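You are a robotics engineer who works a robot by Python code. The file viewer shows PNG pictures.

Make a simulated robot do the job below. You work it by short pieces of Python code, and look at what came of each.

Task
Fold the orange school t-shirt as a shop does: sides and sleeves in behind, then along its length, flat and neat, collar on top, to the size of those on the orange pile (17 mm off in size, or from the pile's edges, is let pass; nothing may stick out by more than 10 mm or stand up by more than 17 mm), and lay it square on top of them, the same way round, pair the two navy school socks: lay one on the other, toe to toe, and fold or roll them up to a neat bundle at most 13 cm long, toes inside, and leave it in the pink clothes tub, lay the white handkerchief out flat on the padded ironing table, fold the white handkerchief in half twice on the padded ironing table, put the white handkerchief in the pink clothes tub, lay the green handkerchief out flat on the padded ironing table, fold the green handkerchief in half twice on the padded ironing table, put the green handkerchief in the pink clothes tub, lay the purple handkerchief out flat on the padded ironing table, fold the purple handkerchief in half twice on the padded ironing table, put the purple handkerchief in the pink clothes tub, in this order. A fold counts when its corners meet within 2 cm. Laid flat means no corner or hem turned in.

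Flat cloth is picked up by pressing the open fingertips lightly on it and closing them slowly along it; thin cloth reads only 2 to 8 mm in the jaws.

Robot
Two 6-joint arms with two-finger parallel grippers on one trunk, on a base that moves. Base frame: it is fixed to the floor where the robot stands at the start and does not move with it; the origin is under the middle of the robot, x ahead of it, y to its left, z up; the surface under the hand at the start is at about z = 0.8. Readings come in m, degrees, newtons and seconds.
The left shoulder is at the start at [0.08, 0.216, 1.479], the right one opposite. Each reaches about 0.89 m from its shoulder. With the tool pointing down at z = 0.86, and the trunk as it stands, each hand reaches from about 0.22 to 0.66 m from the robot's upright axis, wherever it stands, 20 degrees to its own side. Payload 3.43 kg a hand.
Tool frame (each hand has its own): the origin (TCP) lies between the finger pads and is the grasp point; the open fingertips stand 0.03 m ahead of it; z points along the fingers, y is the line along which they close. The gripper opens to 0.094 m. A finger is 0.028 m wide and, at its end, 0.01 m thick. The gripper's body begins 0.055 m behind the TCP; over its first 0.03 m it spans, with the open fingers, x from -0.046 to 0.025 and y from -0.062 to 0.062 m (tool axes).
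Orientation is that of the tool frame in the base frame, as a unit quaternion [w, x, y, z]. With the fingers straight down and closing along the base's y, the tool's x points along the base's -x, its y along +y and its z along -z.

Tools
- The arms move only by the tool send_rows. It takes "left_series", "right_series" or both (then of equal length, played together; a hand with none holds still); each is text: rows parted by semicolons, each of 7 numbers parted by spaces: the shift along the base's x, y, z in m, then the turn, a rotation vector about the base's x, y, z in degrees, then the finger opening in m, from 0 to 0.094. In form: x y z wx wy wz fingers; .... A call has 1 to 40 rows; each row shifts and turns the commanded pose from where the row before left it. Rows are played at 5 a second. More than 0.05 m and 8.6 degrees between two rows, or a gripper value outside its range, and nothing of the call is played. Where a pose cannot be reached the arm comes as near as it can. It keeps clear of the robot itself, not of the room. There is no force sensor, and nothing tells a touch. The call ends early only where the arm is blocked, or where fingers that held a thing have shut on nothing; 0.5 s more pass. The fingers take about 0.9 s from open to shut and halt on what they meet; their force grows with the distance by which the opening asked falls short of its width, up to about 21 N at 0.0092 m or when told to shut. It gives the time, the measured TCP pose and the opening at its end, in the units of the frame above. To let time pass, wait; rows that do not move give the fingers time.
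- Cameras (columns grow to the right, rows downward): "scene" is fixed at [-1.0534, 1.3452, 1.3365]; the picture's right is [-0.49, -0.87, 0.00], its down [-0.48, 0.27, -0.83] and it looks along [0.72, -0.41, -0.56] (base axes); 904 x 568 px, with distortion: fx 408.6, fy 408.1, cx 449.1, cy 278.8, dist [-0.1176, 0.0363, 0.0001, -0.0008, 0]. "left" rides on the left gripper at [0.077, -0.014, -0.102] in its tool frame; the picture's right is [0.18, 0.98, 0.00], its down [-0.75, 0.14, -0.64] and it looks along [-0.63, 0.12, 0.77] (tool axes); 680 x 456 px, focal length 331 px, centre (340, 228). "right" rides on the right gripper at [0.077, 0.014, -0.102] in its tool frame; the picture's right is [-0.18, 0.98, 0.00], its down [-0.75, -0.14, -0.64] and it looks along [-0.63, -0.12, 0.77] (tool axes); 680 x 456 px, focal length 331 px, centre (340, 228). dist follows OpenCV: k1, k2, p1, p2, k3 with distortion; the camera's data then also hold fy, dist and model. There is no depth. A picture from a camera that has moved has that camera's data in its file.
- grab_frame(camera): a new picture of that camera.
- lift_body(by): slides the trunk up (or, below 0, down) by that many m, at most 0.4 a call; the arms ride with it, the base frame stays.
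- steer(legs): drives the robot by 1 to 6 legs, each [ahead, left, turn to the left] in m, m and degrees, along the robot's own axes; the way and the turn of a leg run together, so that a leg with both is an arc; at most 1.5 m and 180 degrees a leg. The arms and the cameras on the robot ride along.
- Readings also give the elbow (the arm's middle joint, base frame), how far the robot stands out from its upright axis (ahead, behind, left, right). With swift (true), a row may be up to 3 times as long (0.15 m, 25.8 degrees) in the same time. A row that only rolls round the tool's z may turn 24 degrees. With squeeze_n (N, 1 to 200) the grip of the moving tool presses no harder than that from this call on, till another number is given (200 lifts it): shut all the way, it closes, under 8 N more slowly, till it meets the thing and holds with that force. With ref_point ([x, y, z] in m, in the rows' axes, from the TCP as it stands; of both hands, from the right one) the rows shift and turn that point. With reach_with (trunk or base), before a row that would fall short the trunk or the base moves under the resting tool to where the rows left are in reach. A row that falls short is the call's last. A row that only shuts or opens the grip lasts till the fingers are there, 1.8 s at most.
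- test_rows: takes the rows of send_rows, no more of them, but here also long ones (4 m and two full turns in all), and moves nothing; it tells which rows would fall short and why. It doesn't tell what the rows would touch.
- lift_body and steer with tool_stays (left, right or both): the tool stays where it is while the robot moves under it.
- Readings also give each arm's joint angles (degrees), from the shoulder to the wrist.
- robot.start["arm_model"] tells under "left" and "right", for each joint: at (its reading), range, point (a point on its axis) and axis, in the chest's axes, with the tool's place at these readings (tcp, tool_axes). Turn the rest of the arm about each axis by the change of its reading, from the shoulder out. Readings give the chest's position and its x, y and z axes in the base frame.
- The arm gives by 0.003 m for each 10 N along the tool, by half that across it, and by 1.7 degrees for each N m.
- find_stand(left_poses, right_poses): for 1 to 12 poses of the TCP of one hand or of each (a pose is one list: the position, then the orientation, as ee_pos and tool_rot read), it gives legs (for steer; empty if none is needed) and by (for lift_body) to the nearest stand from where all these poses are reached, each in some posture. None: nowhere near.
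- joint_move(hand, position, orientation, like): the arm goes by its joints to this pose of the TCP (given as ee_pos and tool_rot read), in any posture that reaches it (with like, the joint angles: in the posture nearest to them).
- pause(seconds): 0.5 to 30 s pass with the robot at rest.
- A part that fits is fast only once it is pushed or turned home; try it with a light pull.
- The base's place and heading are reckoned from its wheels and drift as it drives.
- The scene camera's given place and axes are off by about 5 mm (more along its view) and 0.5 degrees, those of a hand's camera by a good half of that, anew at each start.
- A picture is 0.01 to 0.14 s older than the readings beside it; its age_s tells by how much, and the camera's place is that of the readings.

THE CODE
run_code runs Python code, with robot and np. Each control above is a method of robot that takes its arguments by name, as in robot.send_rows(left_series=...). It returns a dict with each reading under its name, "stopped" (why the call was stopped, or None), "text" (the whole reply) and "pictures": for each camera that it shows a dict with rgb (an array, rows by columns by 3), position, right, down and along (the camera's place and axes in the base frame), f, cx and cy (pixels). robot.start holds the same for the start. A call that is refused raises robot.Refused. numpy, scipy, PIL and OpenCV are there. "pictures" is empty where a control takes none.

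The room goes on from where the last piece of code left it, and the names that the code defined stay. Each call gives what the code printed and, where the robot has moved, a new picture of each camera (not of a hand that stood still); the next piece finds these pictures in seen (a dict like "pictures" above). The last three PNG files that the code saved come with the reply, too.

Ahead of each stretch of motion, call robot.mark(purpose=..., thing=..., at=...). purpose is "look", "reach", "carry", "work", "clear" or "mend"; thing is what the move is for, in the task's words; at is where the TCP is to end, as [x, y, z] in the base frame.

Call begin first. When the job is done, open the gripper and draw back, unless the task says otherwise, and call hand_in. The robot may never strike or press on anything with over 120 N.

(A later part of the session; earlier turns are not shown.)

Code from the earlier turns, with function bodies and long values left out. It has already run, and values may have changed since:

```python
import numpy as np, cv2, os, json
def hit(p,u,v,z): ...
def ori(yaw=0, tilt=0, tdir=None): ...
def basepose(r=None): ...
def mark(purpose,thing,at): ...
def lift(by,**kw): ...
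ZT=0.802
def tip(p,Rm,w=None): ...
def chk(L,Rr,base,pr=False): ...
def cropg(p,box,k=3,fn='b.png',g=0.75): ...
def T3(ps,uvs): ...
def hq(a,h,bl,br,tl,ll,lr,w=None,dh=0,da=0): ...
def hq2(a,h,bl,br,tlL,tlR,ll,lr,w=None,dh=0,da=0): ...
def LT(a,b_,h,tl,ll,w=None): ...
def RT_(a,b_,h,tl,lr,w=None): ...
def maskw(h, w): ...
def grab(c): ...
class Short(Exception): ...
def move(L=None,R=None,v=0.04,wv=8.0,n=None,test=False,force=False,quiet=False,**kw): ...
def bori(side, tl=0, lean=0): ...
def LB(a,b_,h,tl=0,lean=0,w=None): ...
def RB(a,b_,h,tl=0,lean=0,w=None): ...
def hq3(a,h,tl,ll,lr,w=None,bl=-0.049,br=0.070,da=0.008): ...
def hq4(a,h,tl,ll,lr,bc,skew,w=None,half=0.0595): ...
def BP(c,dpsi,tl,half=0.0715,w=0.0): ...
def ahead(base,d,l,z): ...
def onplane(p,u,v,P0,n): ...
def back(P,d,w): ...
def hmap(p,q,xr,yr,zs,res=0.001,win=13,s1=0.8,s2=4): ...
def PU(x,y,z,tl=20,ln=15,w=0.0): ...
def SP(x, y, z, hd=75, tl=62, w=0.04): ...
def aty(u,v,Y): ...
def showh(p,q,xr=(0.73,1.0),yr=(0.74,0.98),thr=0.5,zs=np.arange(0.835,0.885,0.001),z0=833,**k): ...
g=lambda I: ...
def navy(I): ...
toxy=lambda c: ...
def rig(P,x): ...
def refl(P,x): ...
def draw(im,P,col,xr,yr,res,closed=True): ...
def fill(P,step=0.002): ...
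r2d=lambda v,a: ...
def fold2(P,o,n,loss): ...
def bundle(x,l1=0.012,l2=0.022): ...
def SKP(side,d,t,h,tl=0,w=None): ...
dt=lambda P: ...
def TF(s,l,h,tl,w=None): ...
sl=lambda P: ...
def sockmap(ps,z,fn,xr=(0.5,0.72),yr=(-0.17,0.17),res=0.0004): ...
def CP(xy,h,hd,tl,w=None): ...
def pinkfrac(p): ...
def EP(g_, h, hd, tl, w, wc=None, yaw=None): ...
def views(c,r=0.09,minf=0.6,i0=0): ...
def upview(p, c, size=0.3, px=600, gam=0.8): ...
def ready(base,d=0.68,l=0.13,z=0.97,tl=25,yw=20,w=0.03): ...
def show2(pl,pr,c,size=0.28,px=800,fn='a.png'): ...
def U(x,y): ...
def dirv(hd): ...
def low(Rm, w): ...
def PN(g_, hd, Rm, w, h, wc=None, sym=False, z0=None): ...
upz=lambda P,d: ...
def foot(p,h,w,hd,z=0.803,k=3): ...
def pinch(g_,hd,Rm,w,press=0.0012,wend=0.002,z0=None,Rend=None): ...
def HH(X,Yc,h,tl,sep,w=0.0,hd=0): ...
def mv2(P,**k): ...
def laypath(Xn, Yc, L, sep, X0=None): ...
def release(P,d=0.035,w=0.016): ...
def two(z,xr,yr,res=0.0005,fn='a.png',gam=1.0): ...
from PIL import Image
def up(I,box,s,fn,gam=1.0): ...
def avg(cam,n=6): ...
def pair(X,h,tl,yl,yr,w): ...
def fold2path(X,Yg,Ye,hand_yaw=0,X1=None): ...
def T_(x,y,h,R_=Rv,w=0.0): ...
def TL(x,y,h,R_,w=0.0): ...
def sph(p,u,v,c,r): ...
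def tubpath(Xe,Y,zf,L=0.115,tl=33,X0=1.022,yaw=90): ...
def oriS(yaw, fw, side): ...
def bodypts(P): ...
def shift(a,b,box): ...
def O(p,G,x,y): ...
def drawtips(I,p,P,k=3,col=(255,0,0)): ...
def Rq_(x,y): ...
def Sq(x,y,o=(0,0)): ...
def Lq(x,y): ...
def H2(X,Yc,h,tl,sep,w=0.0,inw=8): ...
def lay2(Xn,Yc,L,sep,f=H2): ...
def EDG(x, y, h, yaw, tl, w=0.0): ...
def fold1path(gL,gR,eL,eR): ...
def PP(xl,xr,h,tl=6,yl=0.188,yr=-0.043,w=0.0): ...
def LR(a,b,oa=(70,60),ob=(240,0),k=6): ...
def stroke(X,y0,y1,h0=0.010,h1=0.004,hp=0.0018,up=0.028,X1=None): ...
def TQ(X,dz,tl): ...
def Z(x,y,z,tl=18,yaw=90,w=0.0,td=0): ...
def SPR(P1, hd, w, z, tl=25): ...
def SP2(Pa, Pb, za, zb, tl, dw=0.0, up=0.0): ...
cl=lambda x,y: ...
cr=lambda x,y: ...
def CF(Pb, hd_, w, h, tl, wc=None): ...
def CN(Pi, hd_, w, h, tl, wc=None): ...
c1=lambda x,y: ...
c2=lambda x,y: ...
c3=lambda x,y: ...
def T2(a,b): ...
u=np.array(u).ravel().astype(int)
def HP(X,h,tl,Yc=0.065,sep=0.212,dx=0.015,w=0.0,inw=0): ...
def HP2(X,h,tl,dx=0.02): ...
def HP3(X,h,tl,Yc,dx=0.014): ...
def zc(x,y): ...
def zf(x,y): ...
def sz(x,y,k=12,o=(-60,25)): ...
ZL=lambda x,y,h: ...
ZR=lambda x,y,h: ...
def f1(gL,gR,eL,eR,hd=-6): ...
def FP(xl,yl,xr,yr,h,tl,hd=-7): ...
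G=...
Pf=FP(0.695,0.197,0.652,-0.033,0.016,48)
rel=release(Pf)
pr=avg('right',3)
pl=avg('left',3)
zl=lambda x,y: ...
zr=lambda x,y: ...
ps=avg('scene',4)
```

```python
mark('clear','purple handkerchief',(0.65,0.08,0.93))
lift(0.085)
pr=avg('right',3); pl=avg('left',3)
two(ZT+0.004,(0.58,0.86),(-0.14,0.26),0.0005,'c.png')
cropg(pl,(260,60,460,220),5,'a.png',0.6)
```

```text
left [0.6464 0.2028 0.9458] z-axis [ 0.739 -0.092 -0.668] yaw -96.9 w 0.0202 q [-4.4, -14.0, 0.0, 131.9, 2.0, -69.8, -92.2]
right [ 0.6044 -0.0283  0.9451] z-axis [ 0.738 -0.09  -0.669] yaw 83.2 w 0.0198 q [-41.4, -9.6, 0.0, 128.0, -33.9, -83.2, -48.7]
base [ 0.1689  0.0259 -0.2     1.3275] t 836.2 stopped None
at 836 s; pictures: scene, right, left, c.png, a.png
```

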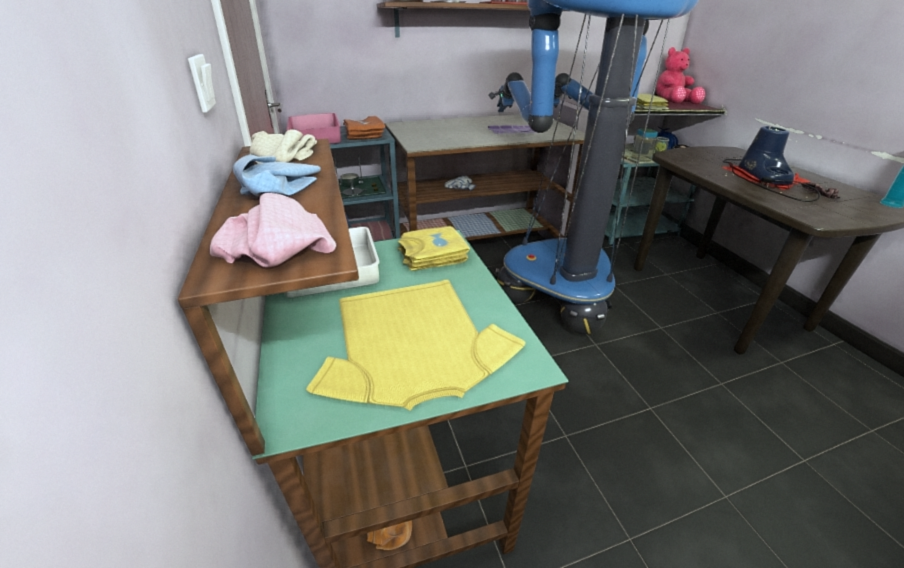

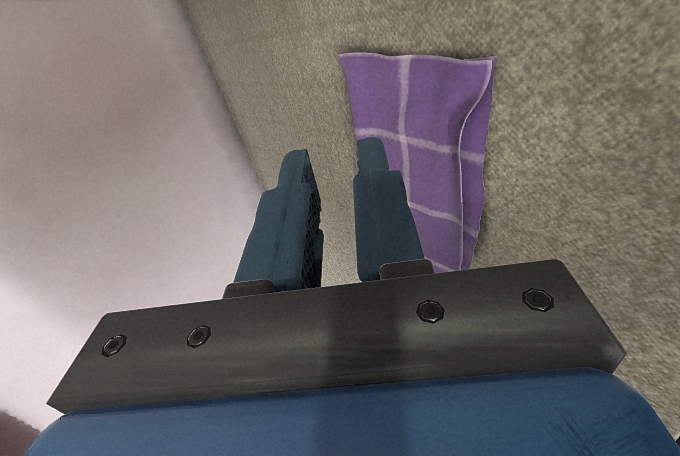

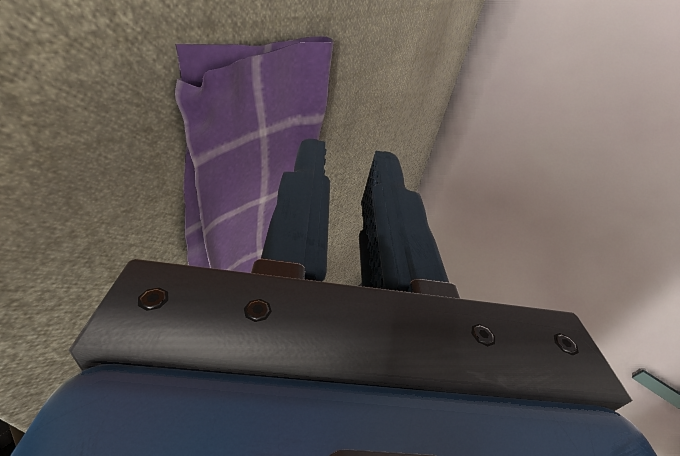

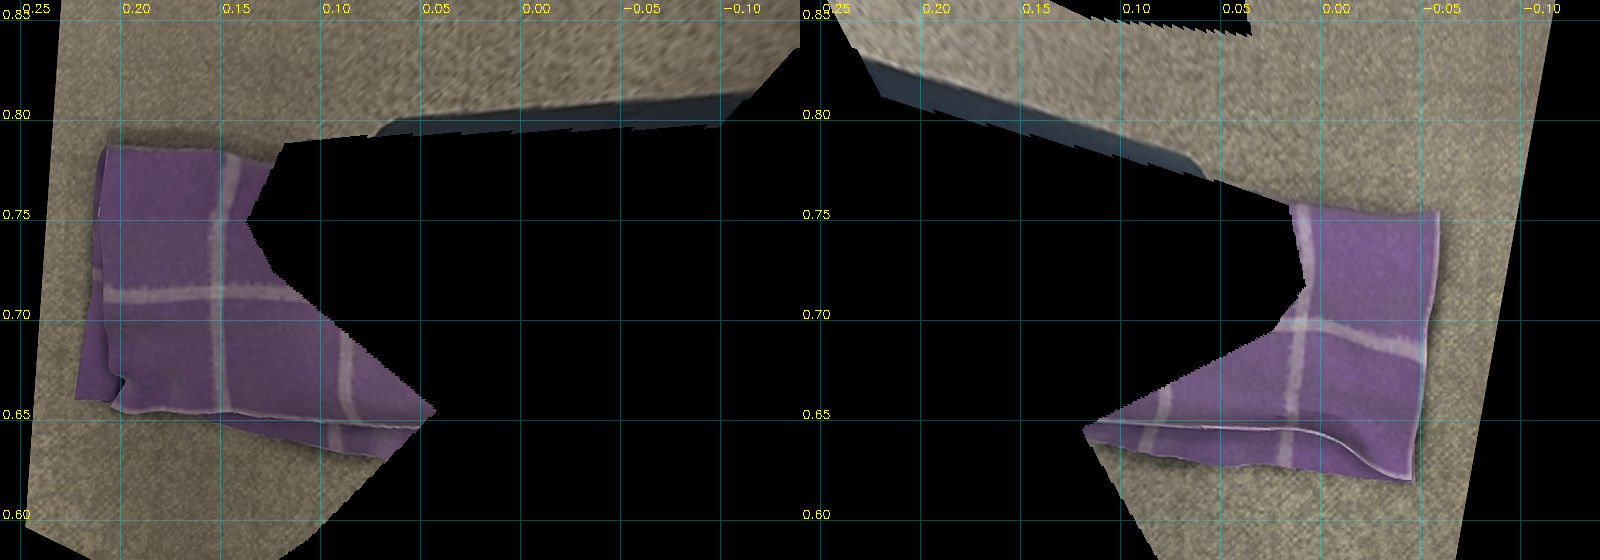

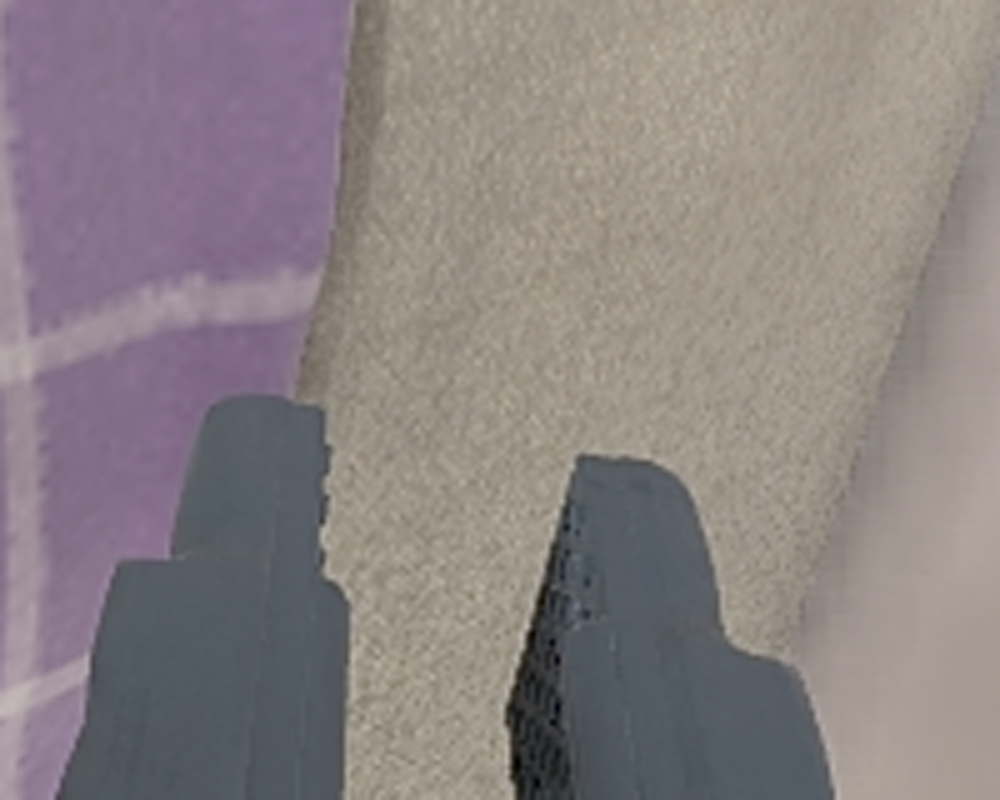

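```python
mark('work','purple handkerchief',(0.676,0.2,0.804))
ZL=lambda x,y,h,tl=10: Z(x,y,ZT+h,tl,-97,td=-7)
ZR=lambda x,y,h,tl=10: Z(x,y,ZT+h,tl,83,td=-7)
WL=[ZL(0.678,0.186,0.04,16),ZL(0.672,0.186,0.008),ZL(0.670,0.186,0.0012),ZL(0.674,0.200,0.0012),ZL(0.674,0.202,0.015),ZL(0.69,0.235,0.06)]
WR=[ZR(0.695,0.008,0.04,16),ZR(0.695,0.015,0.010),ZR(0.665,0.018,0.004),ZR(0.645,0.02,0.003),ZR(0.645,0.02,0.018),ZR(0.68,-0.005,0.06)]
print(chk(WL,WR,basepose()))
r=move(L=WL,R=WR,v=0.03,n=[4,2,2,4,1,2])
pr=avg('right',3); pl=avg('left',3)
two(ZT+0.004,(0.58,0.86),(-0.14,0.26),0.0005,'c.png')
Image.fromarray(np.hstack([pl['rgb'][::-1,::-1],pr['rgb'][::-1,::-1]])).save('a.png')
```

```text
[(0, 0, 81), (0, 0, 73), (0, 0, 73), (0, 0, 88), (0, 0, 90), (0, 0, 145)]
left tip [0.6901 0.2349 0.8638] err mm [ 0.1 -0.2  0.5] deg 0.3 w 0.0000 t 840.0
right tip [ 0.6798 -0.0052  0.8636] err mm [-0.1 -0.1  0.3] deg 0.3 w 0.0000 t 840.0
at 840 s; pictures: scene, right, left, c.png, a.png
```

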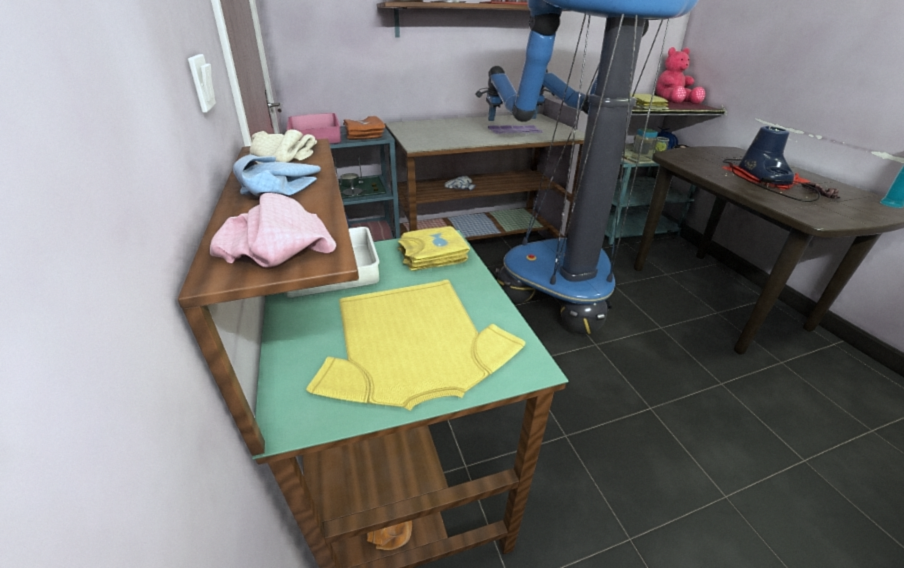

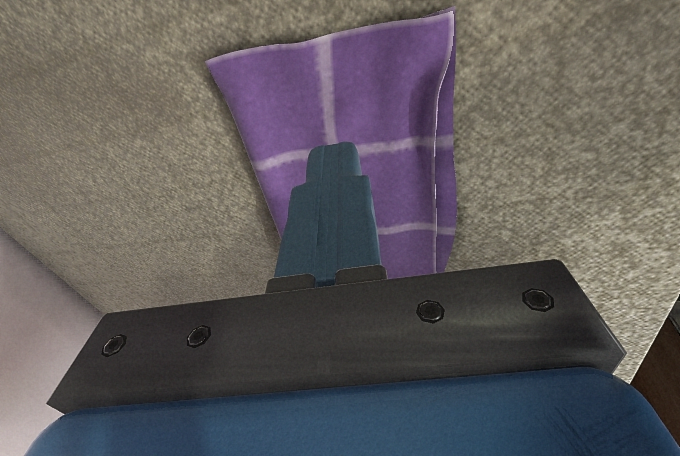

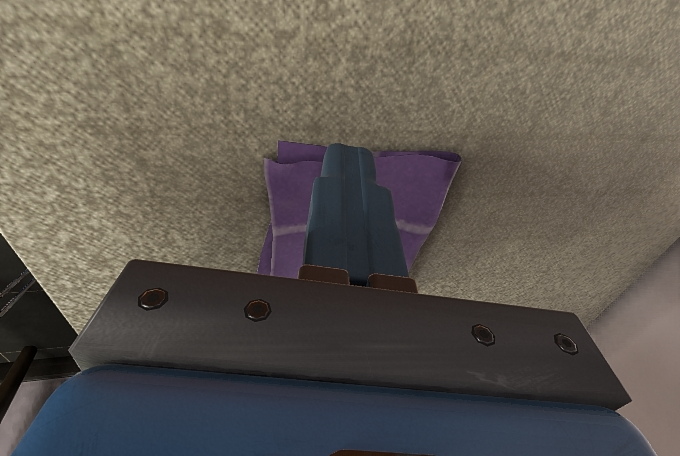

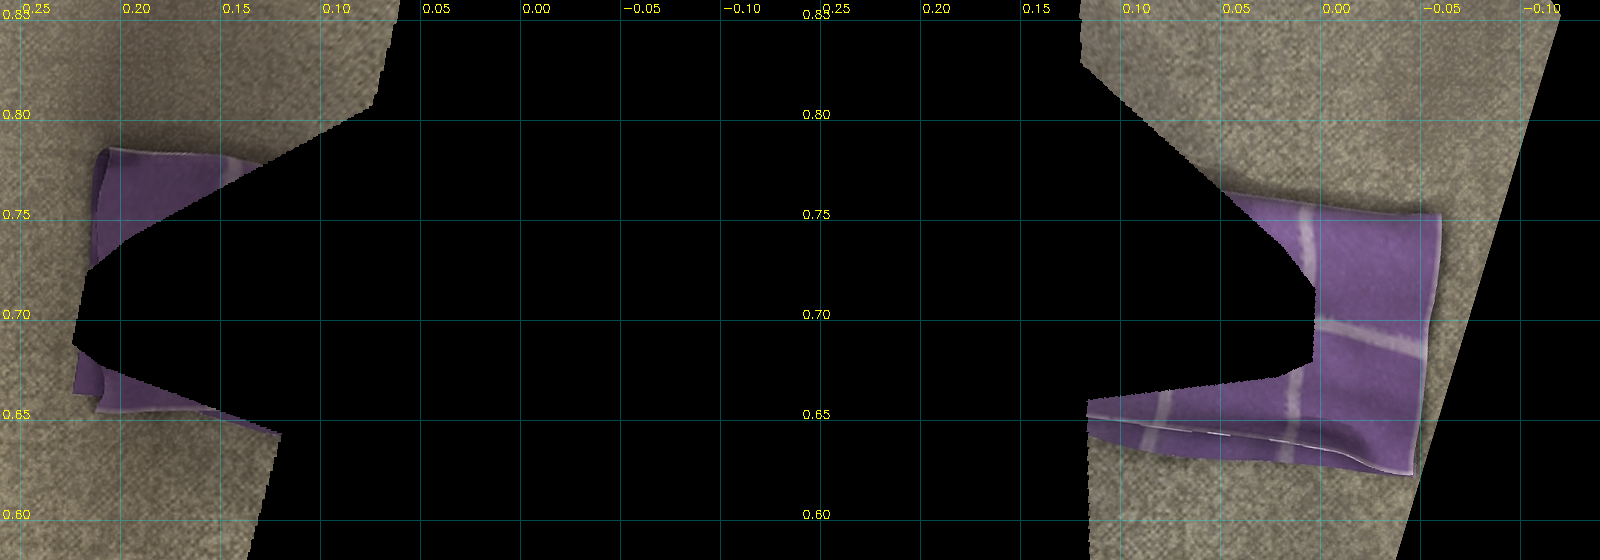

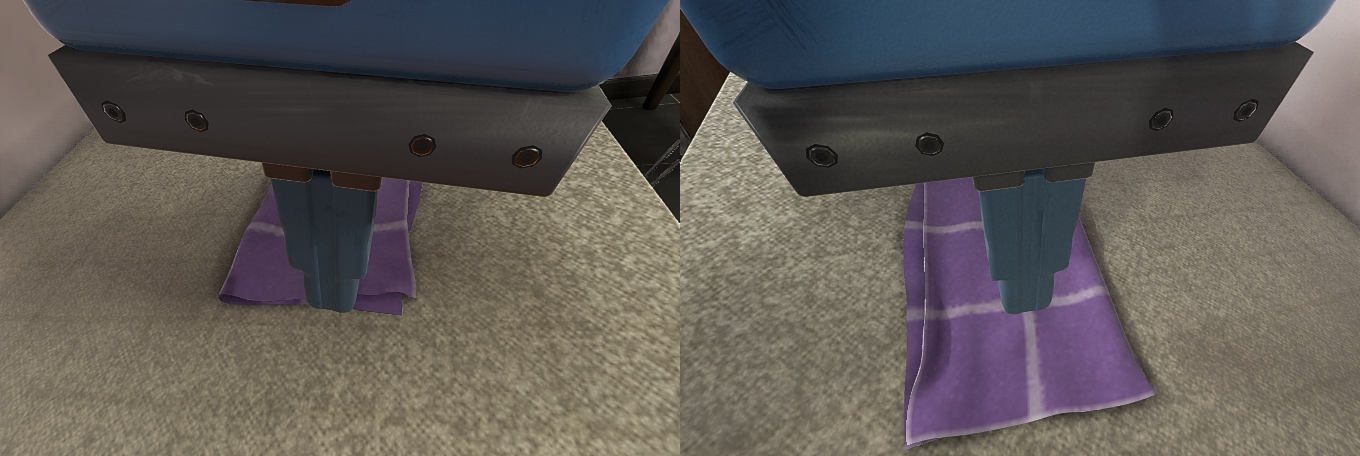

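```python
WL=[ZL(0.672,0.192,0.01),ZL(0.670,0.190,0.0008),ZL(0.680,0.203,0.0008),ZL(0.681,0.205,0.015),ZL(0.70,0.255,0.06)]
r=move(L=WL,v=0.03,n=[3,2,4,1,2])
pr=avg('right',3); pl=avg('left',3)
two(ZT+0.004,(0.58,0.86),(-0.14,0.26),0.0005,'c.png')
cropg(pl,(230,140,470,290),5,'a.png',0.6)
```

```text
left tip [0.701  0.2543 0.8633] err mm [ 1.  -0.8  0. ] deg 0.3 w 0.0000 t 843.6
at 844 s; pictures: scene, left, c.png, a.png
```

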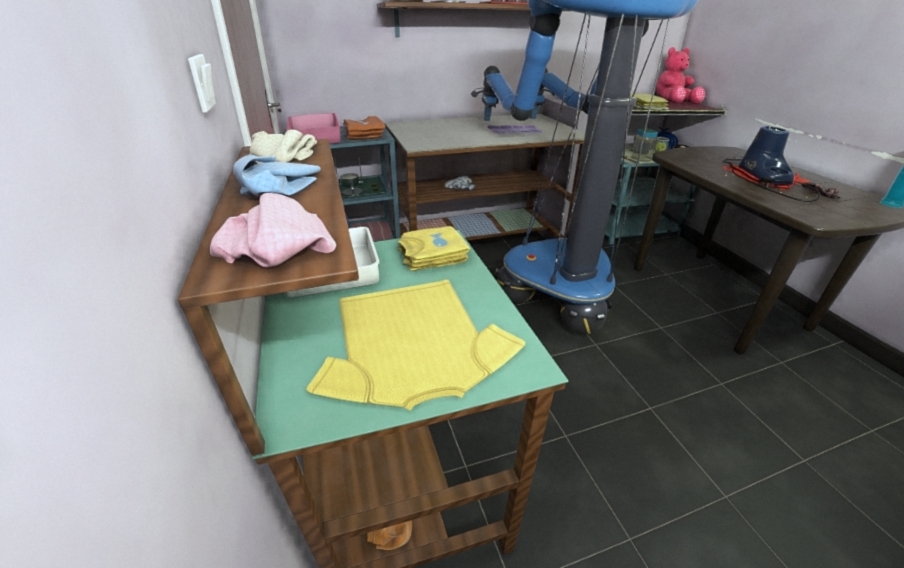

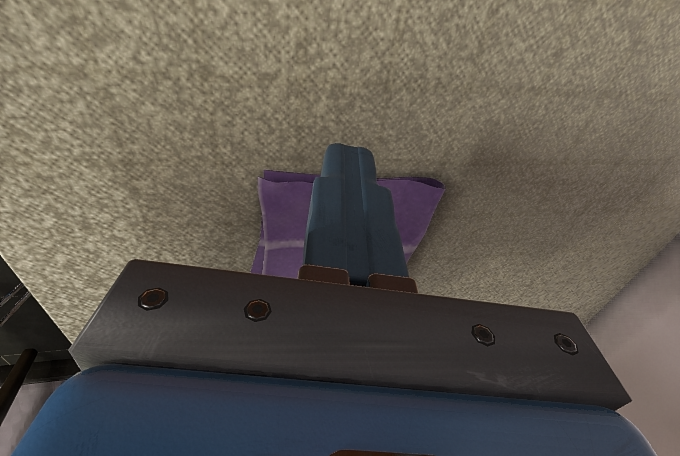

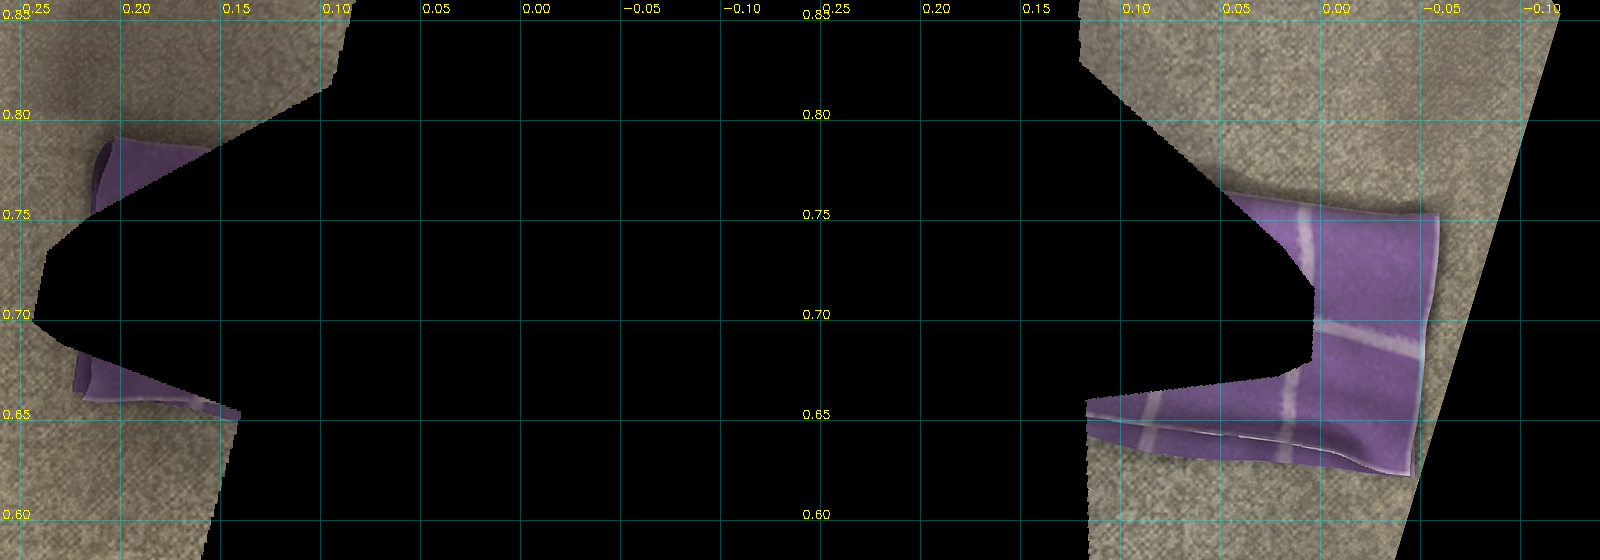

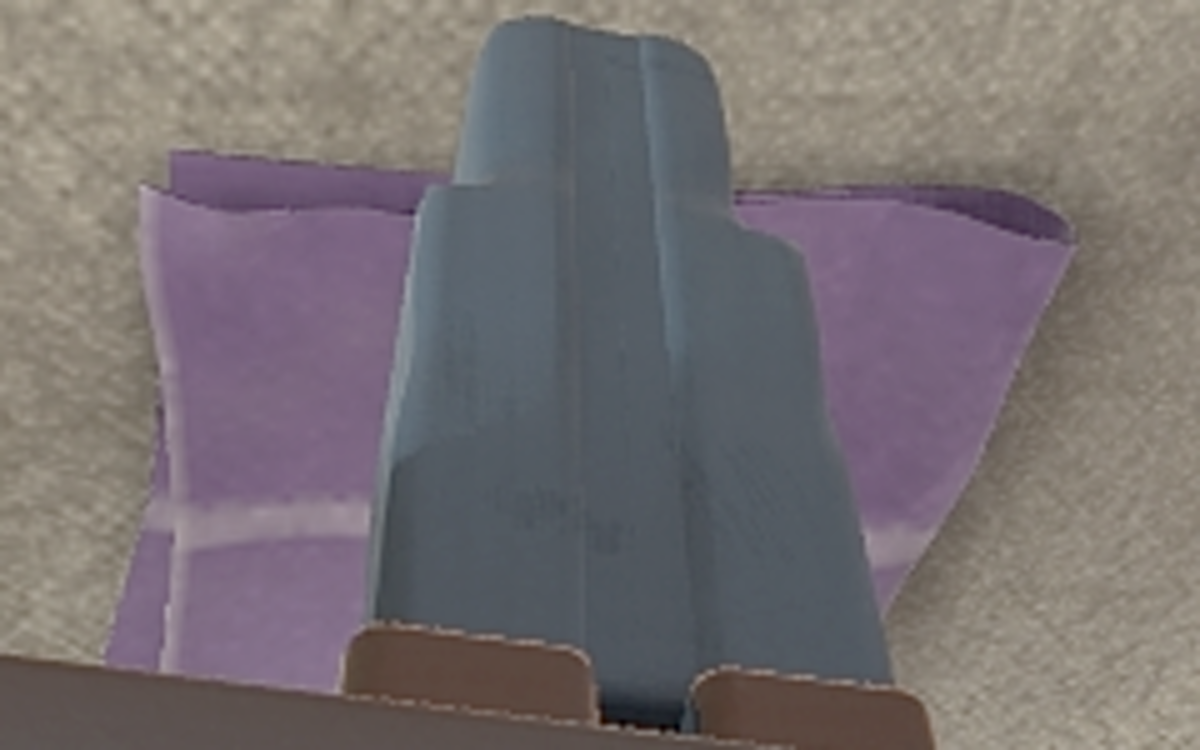

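```python
mark('reach','purple handkerchief',(0.711,0.171,0.803))
f_=dirv(-7)[:2]; l_=dirv(83)[:2]
Lc=np.array([0.662,0.222]); Rc=np.array([0.622,-0.046])
g2=Lc+0.055*f_-0.045*l_; e2=Rc+0.055*f_+0.046*l_
R2=ori(-7,0.7,-97)
p2=pinch(g2,-97,R2,0.052,press=0.0015)
La=tip((0.69,0.365,0.92),ori(-55,28,-35),0.02)
mid=tip((0.70,0.10,ZT+0.06),ori(35,5,0),0.03)
pre=PN(g2,-97,R2,0.052,0.04)
WL=[tip((0.695,0.33,0.895),ori(-72,18,-25),0.01),La,La]; WR=[mid,pre,p2[0]]
print(g2,e2,chk(WL,WR,basepose()))
r=move(L=WL,R=WR,v=0.035,n=[5,5,2])
pr=avg('right',3); pl=avg('left',3)
Image.fromarray(np.hstack([pl['rgb'][::-1,::-1],pr['rgb'][::-1,::-1]])).save('a.png')
```

```text
[0.7111 0.1706] [ 0.6822 -0.007 ] [(0, 0, 116), (0, 0, 85), (0, 0, 84)]
left tip [0.6903 0.3647 0.9201] err mm [ 0.4 -0.3  0.1] deg 0.3 w 0.0197 t 847.1
right tip [0.7141 0.1978 0.8157] err mm [-0.1  1.4  1.3] deg 0.1 w 0.0523 t 847.1
at 847 s; pictures: scene, right, left, a.png
```

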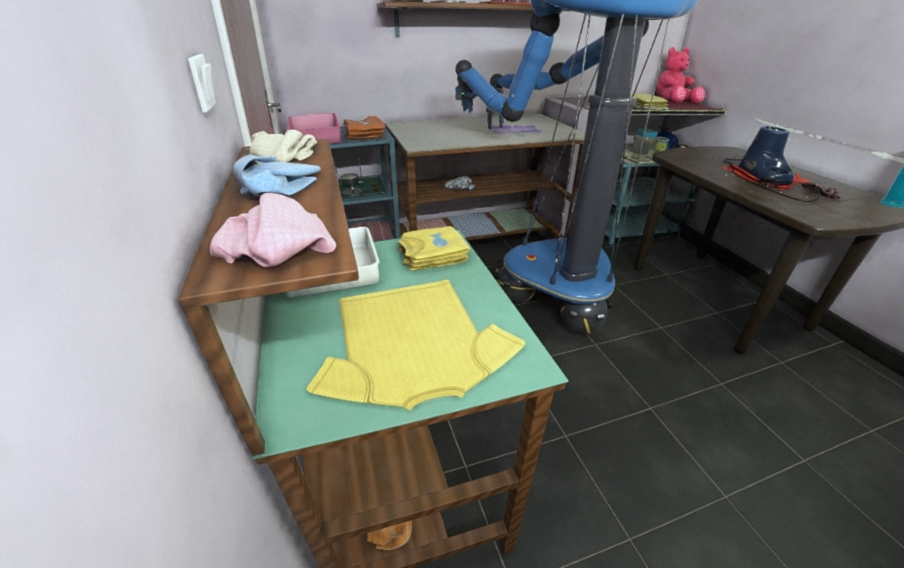

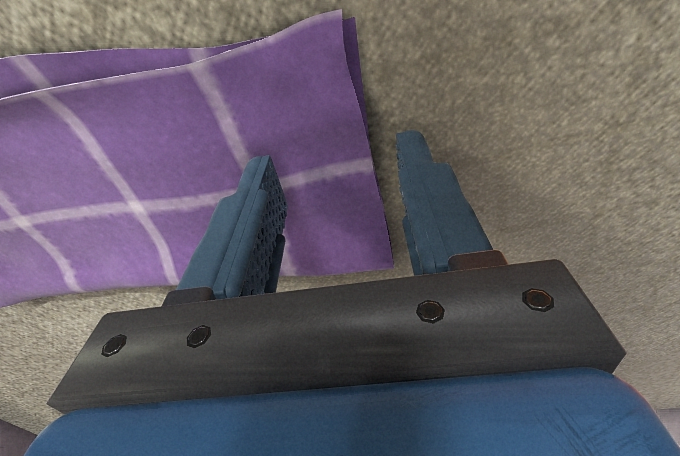

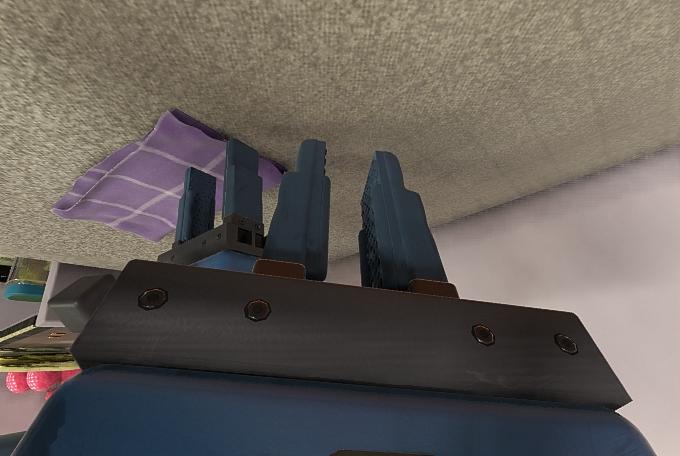

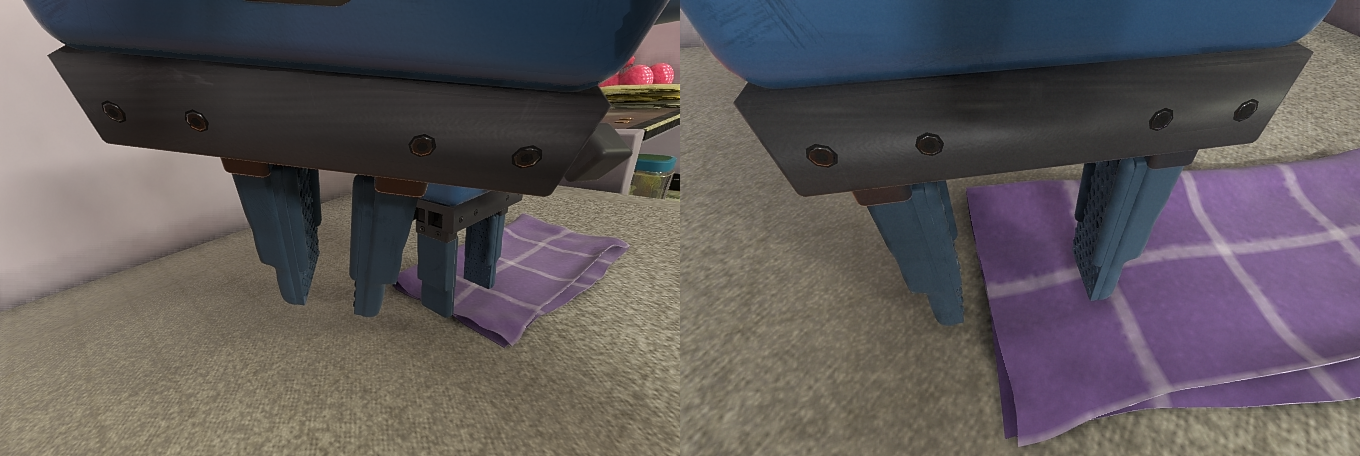

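```python
for nm,uv,h in [('D',(342,9),0.008),('C',(355,17),0.002),('hem',(363,100),0.003),('hem',(372,160),0.004),('hem',(380,205),0.004),('fold',(393,267),0.007)]:
    print(nm,hit(pr,*uv,ZT+h))
P=p2[1]; t_=P[0]+0.03*P[1][:,2]; print('outer face',t_+0.026*P[1][:,1]+0.014*P[1][:,0],t_+0.026*P[1][:,1]-0.014*P[1][:,0])
```

```text
D [0.6544 0.2172 0.81  ]
C [0.6588 0.2207 0.804 ]
hem [0.6883 0.2157 0.805 ]
hem [0.7162 0.2125 0.806 ]
hem [0.7428 0.2101 0.806 ]
fold [0.7875 0.2072 0.809 ]
outer face [0.7035 0.2239 0.8006] [0.7313 0.2205 0.8006]
at 847 s; pictures: none, as the robot has not moved
```

```python
def f2(g,e,hd=-7,k=0.8):
    pts=[(0.035,0.03,4),(0.18,0.07,12),(0.42,0.092,22),(0.68,0.08,33),(0.85,0.055,42),(0.92,0.038,46)]
    return [tip((*(g+(e-g)*f),ZT+h*k),ori(hd,tl,hd+90),0.0) for f,h,tl in pts]
F2=f2(g2,e2)
print(chk([La]*6,F2,basepose()))
r=move(R=p2[1:]+F2[:1],v=0.02,n=[2,11,1,2])
pr=avg('right',3); pl=avg('left',3)
Image.fromarray(np.hstack([pl['rgb'][::-1,::-1],pr['rgb'][::-1,::-1]])).save('a.png')
cropg(pr,(220,0,460,220),4,'b.png',0.7); cropg(pl,(110,80,290,230),6,'c.png',0.7)
```

```text
[(0, 0, 121), (0, 0, 158), (0, 0, 209), (0, 0, 273), (0, 0, 320), (0, 0, 327)]
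right tip [0.7085 0.1653 0.8274] err mm [-1.6  1.   1.4] deg 0.1 w 0.0093 t 850.7
at 851 s; pictures: scene, right, a.png, b.png, c.png
```

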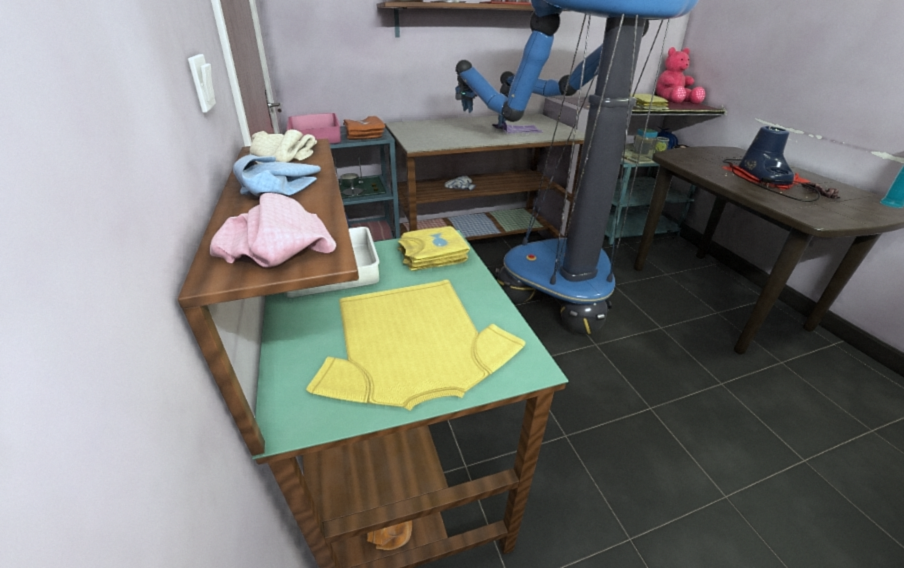

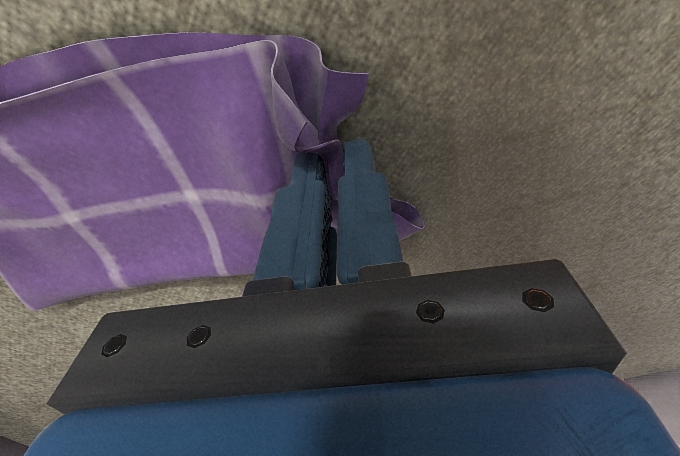

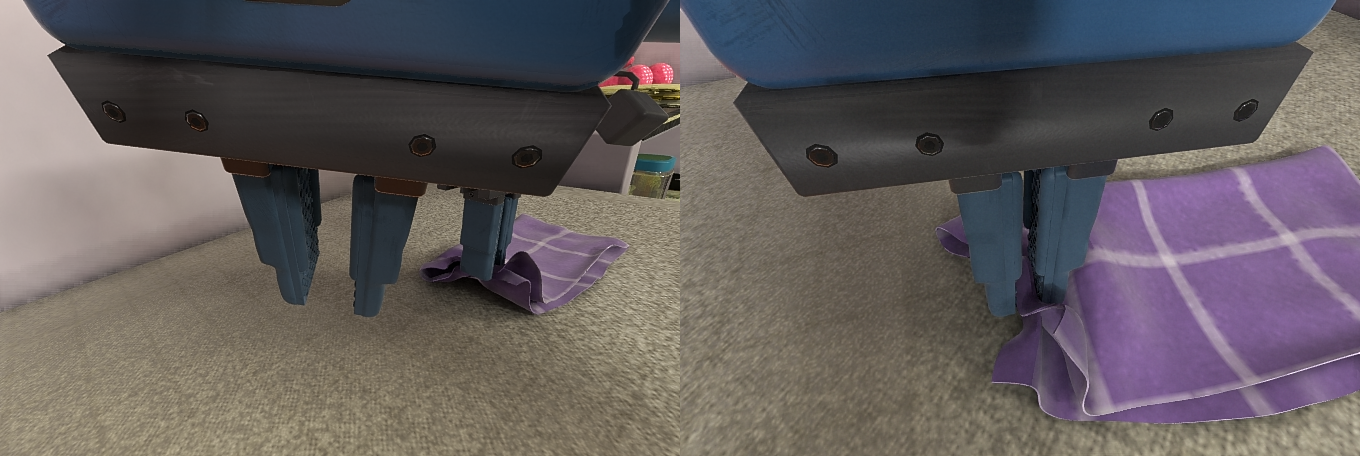

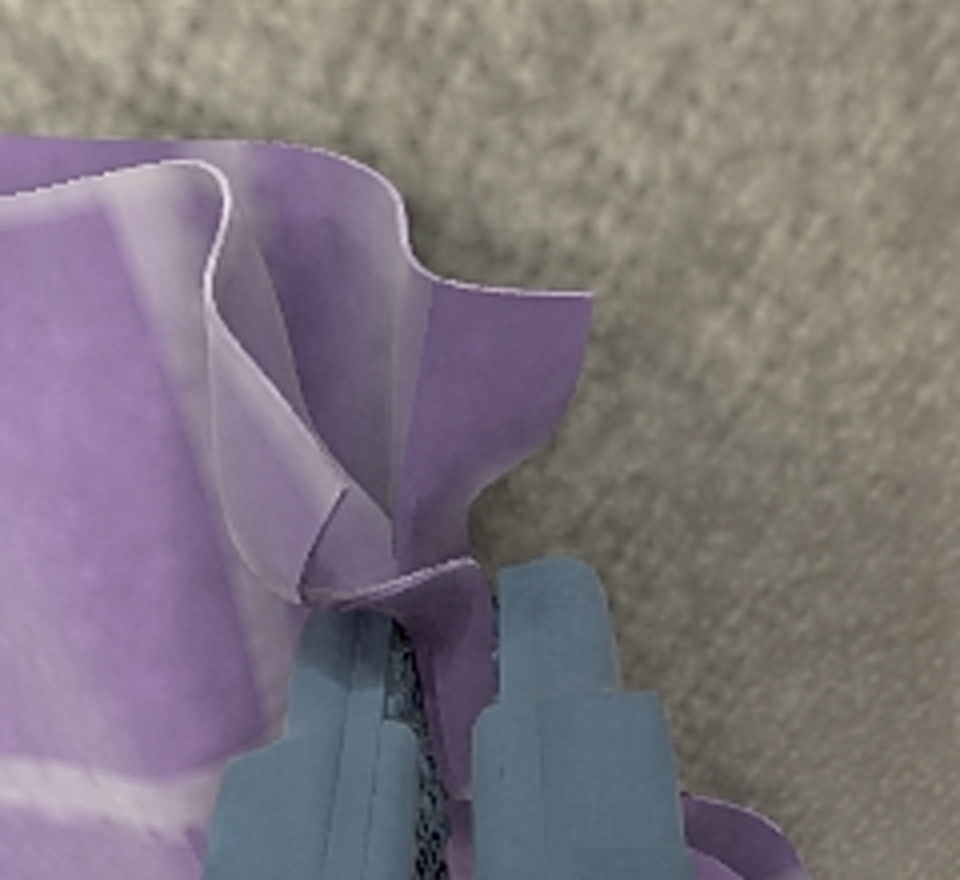

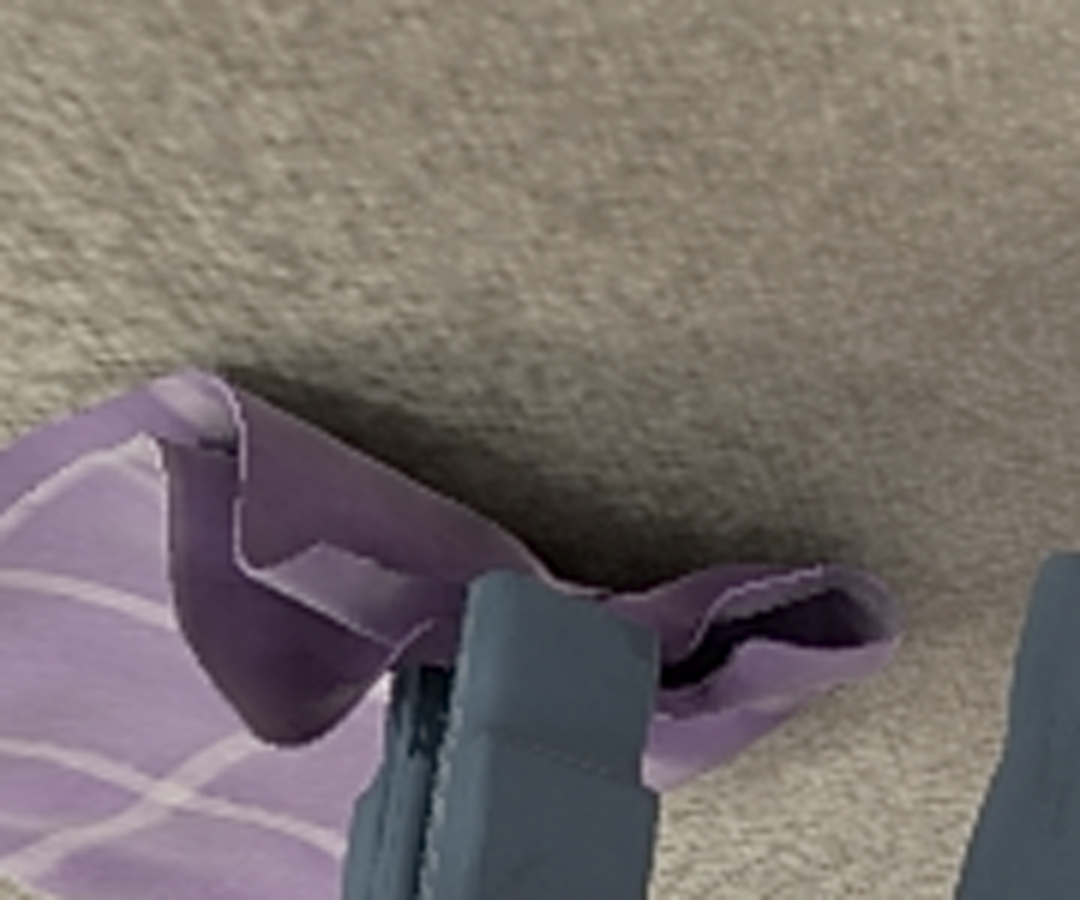

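```python
mark('mend','purple handkerchief',(0.711,0.171,0.803))
W=[PN(g2,-97,R2,0.009,-0.001,0.0),PN(g2,-97,R2,0.026,-0.001)]
r=move(R=W,v=0.02,n=[3,3])
pr=avg('right',3); pl=avg('left',3)
cropg(pr,(220,0,460,220),4,'b.png',0.7); cropg(pl,(110,70,290,220),6,'c.png',0.7)
```

```text
right tip [0.7116 0.1845 0.8024] err mm [-1.1  0.9  1.2] deg 0.1 w 0.0264 t 852.5
at 853 s; pictures: scene, right, b.png, c.png
```

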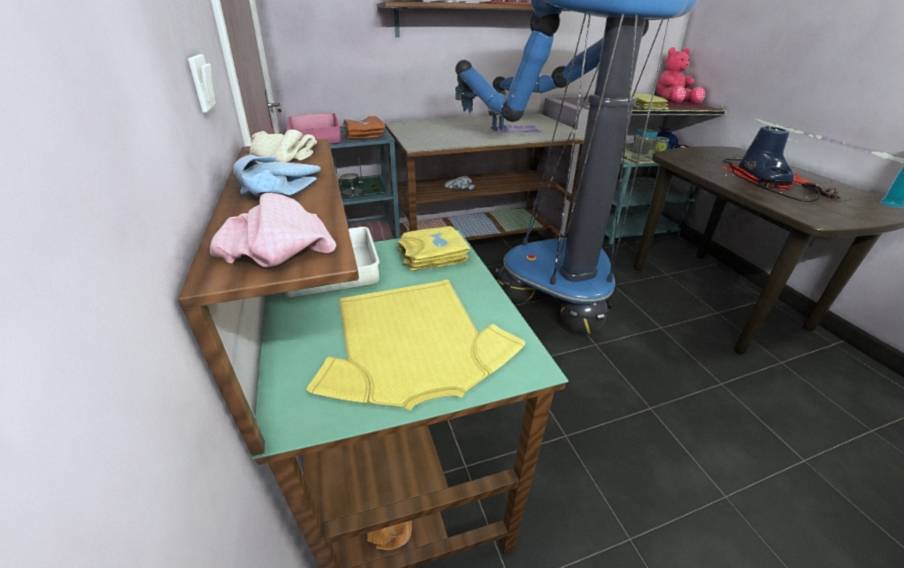

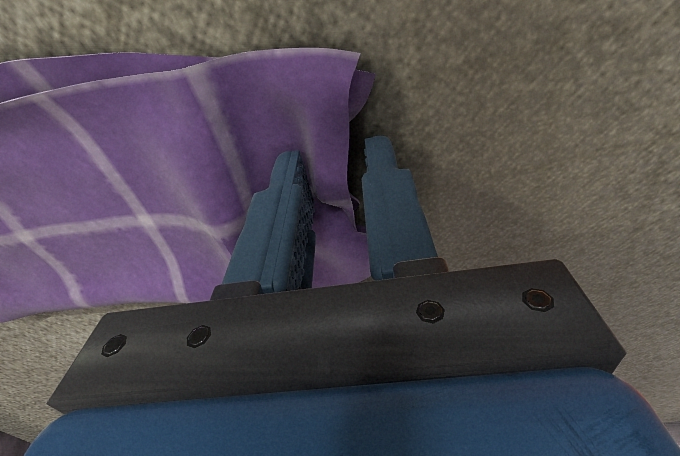

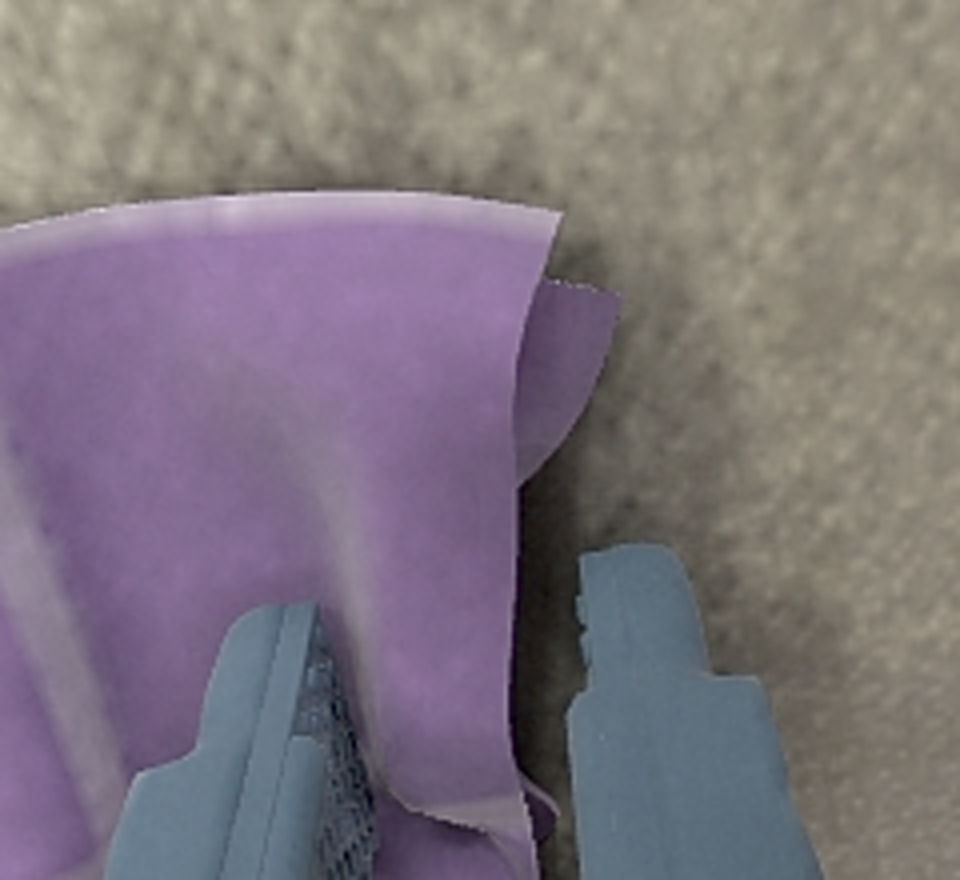

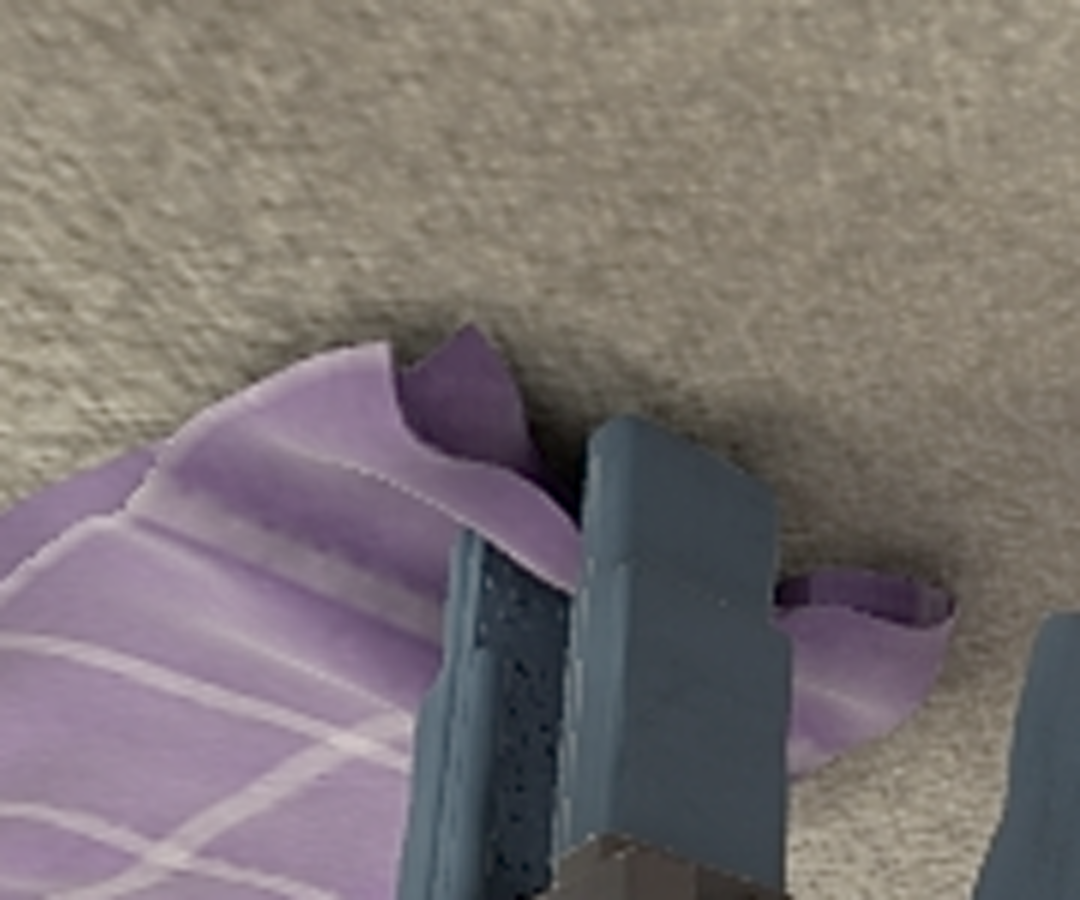

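```python
W=[PN(g2,-97,R2,0.002,-0.0015,0.0),(None,None,0.0),F2[0]]
r=move(R=W,v=0.02,n=[7,1,2])
pr=avg('right',3); pl=avg('left',3)
cropg(pr,(220,0,460,260),4,'b.png',0.7); cropg(pl,(110,80,290,230),6,'c.png',0.7)
```

```text
right tip [0.7088 0.1651 0.8276] err mm [-1.2  0.7  1.6] deg 0.2 w 0.0109 t 855.0
at 855 s; pictures: scene, right, b.png, c.png
```

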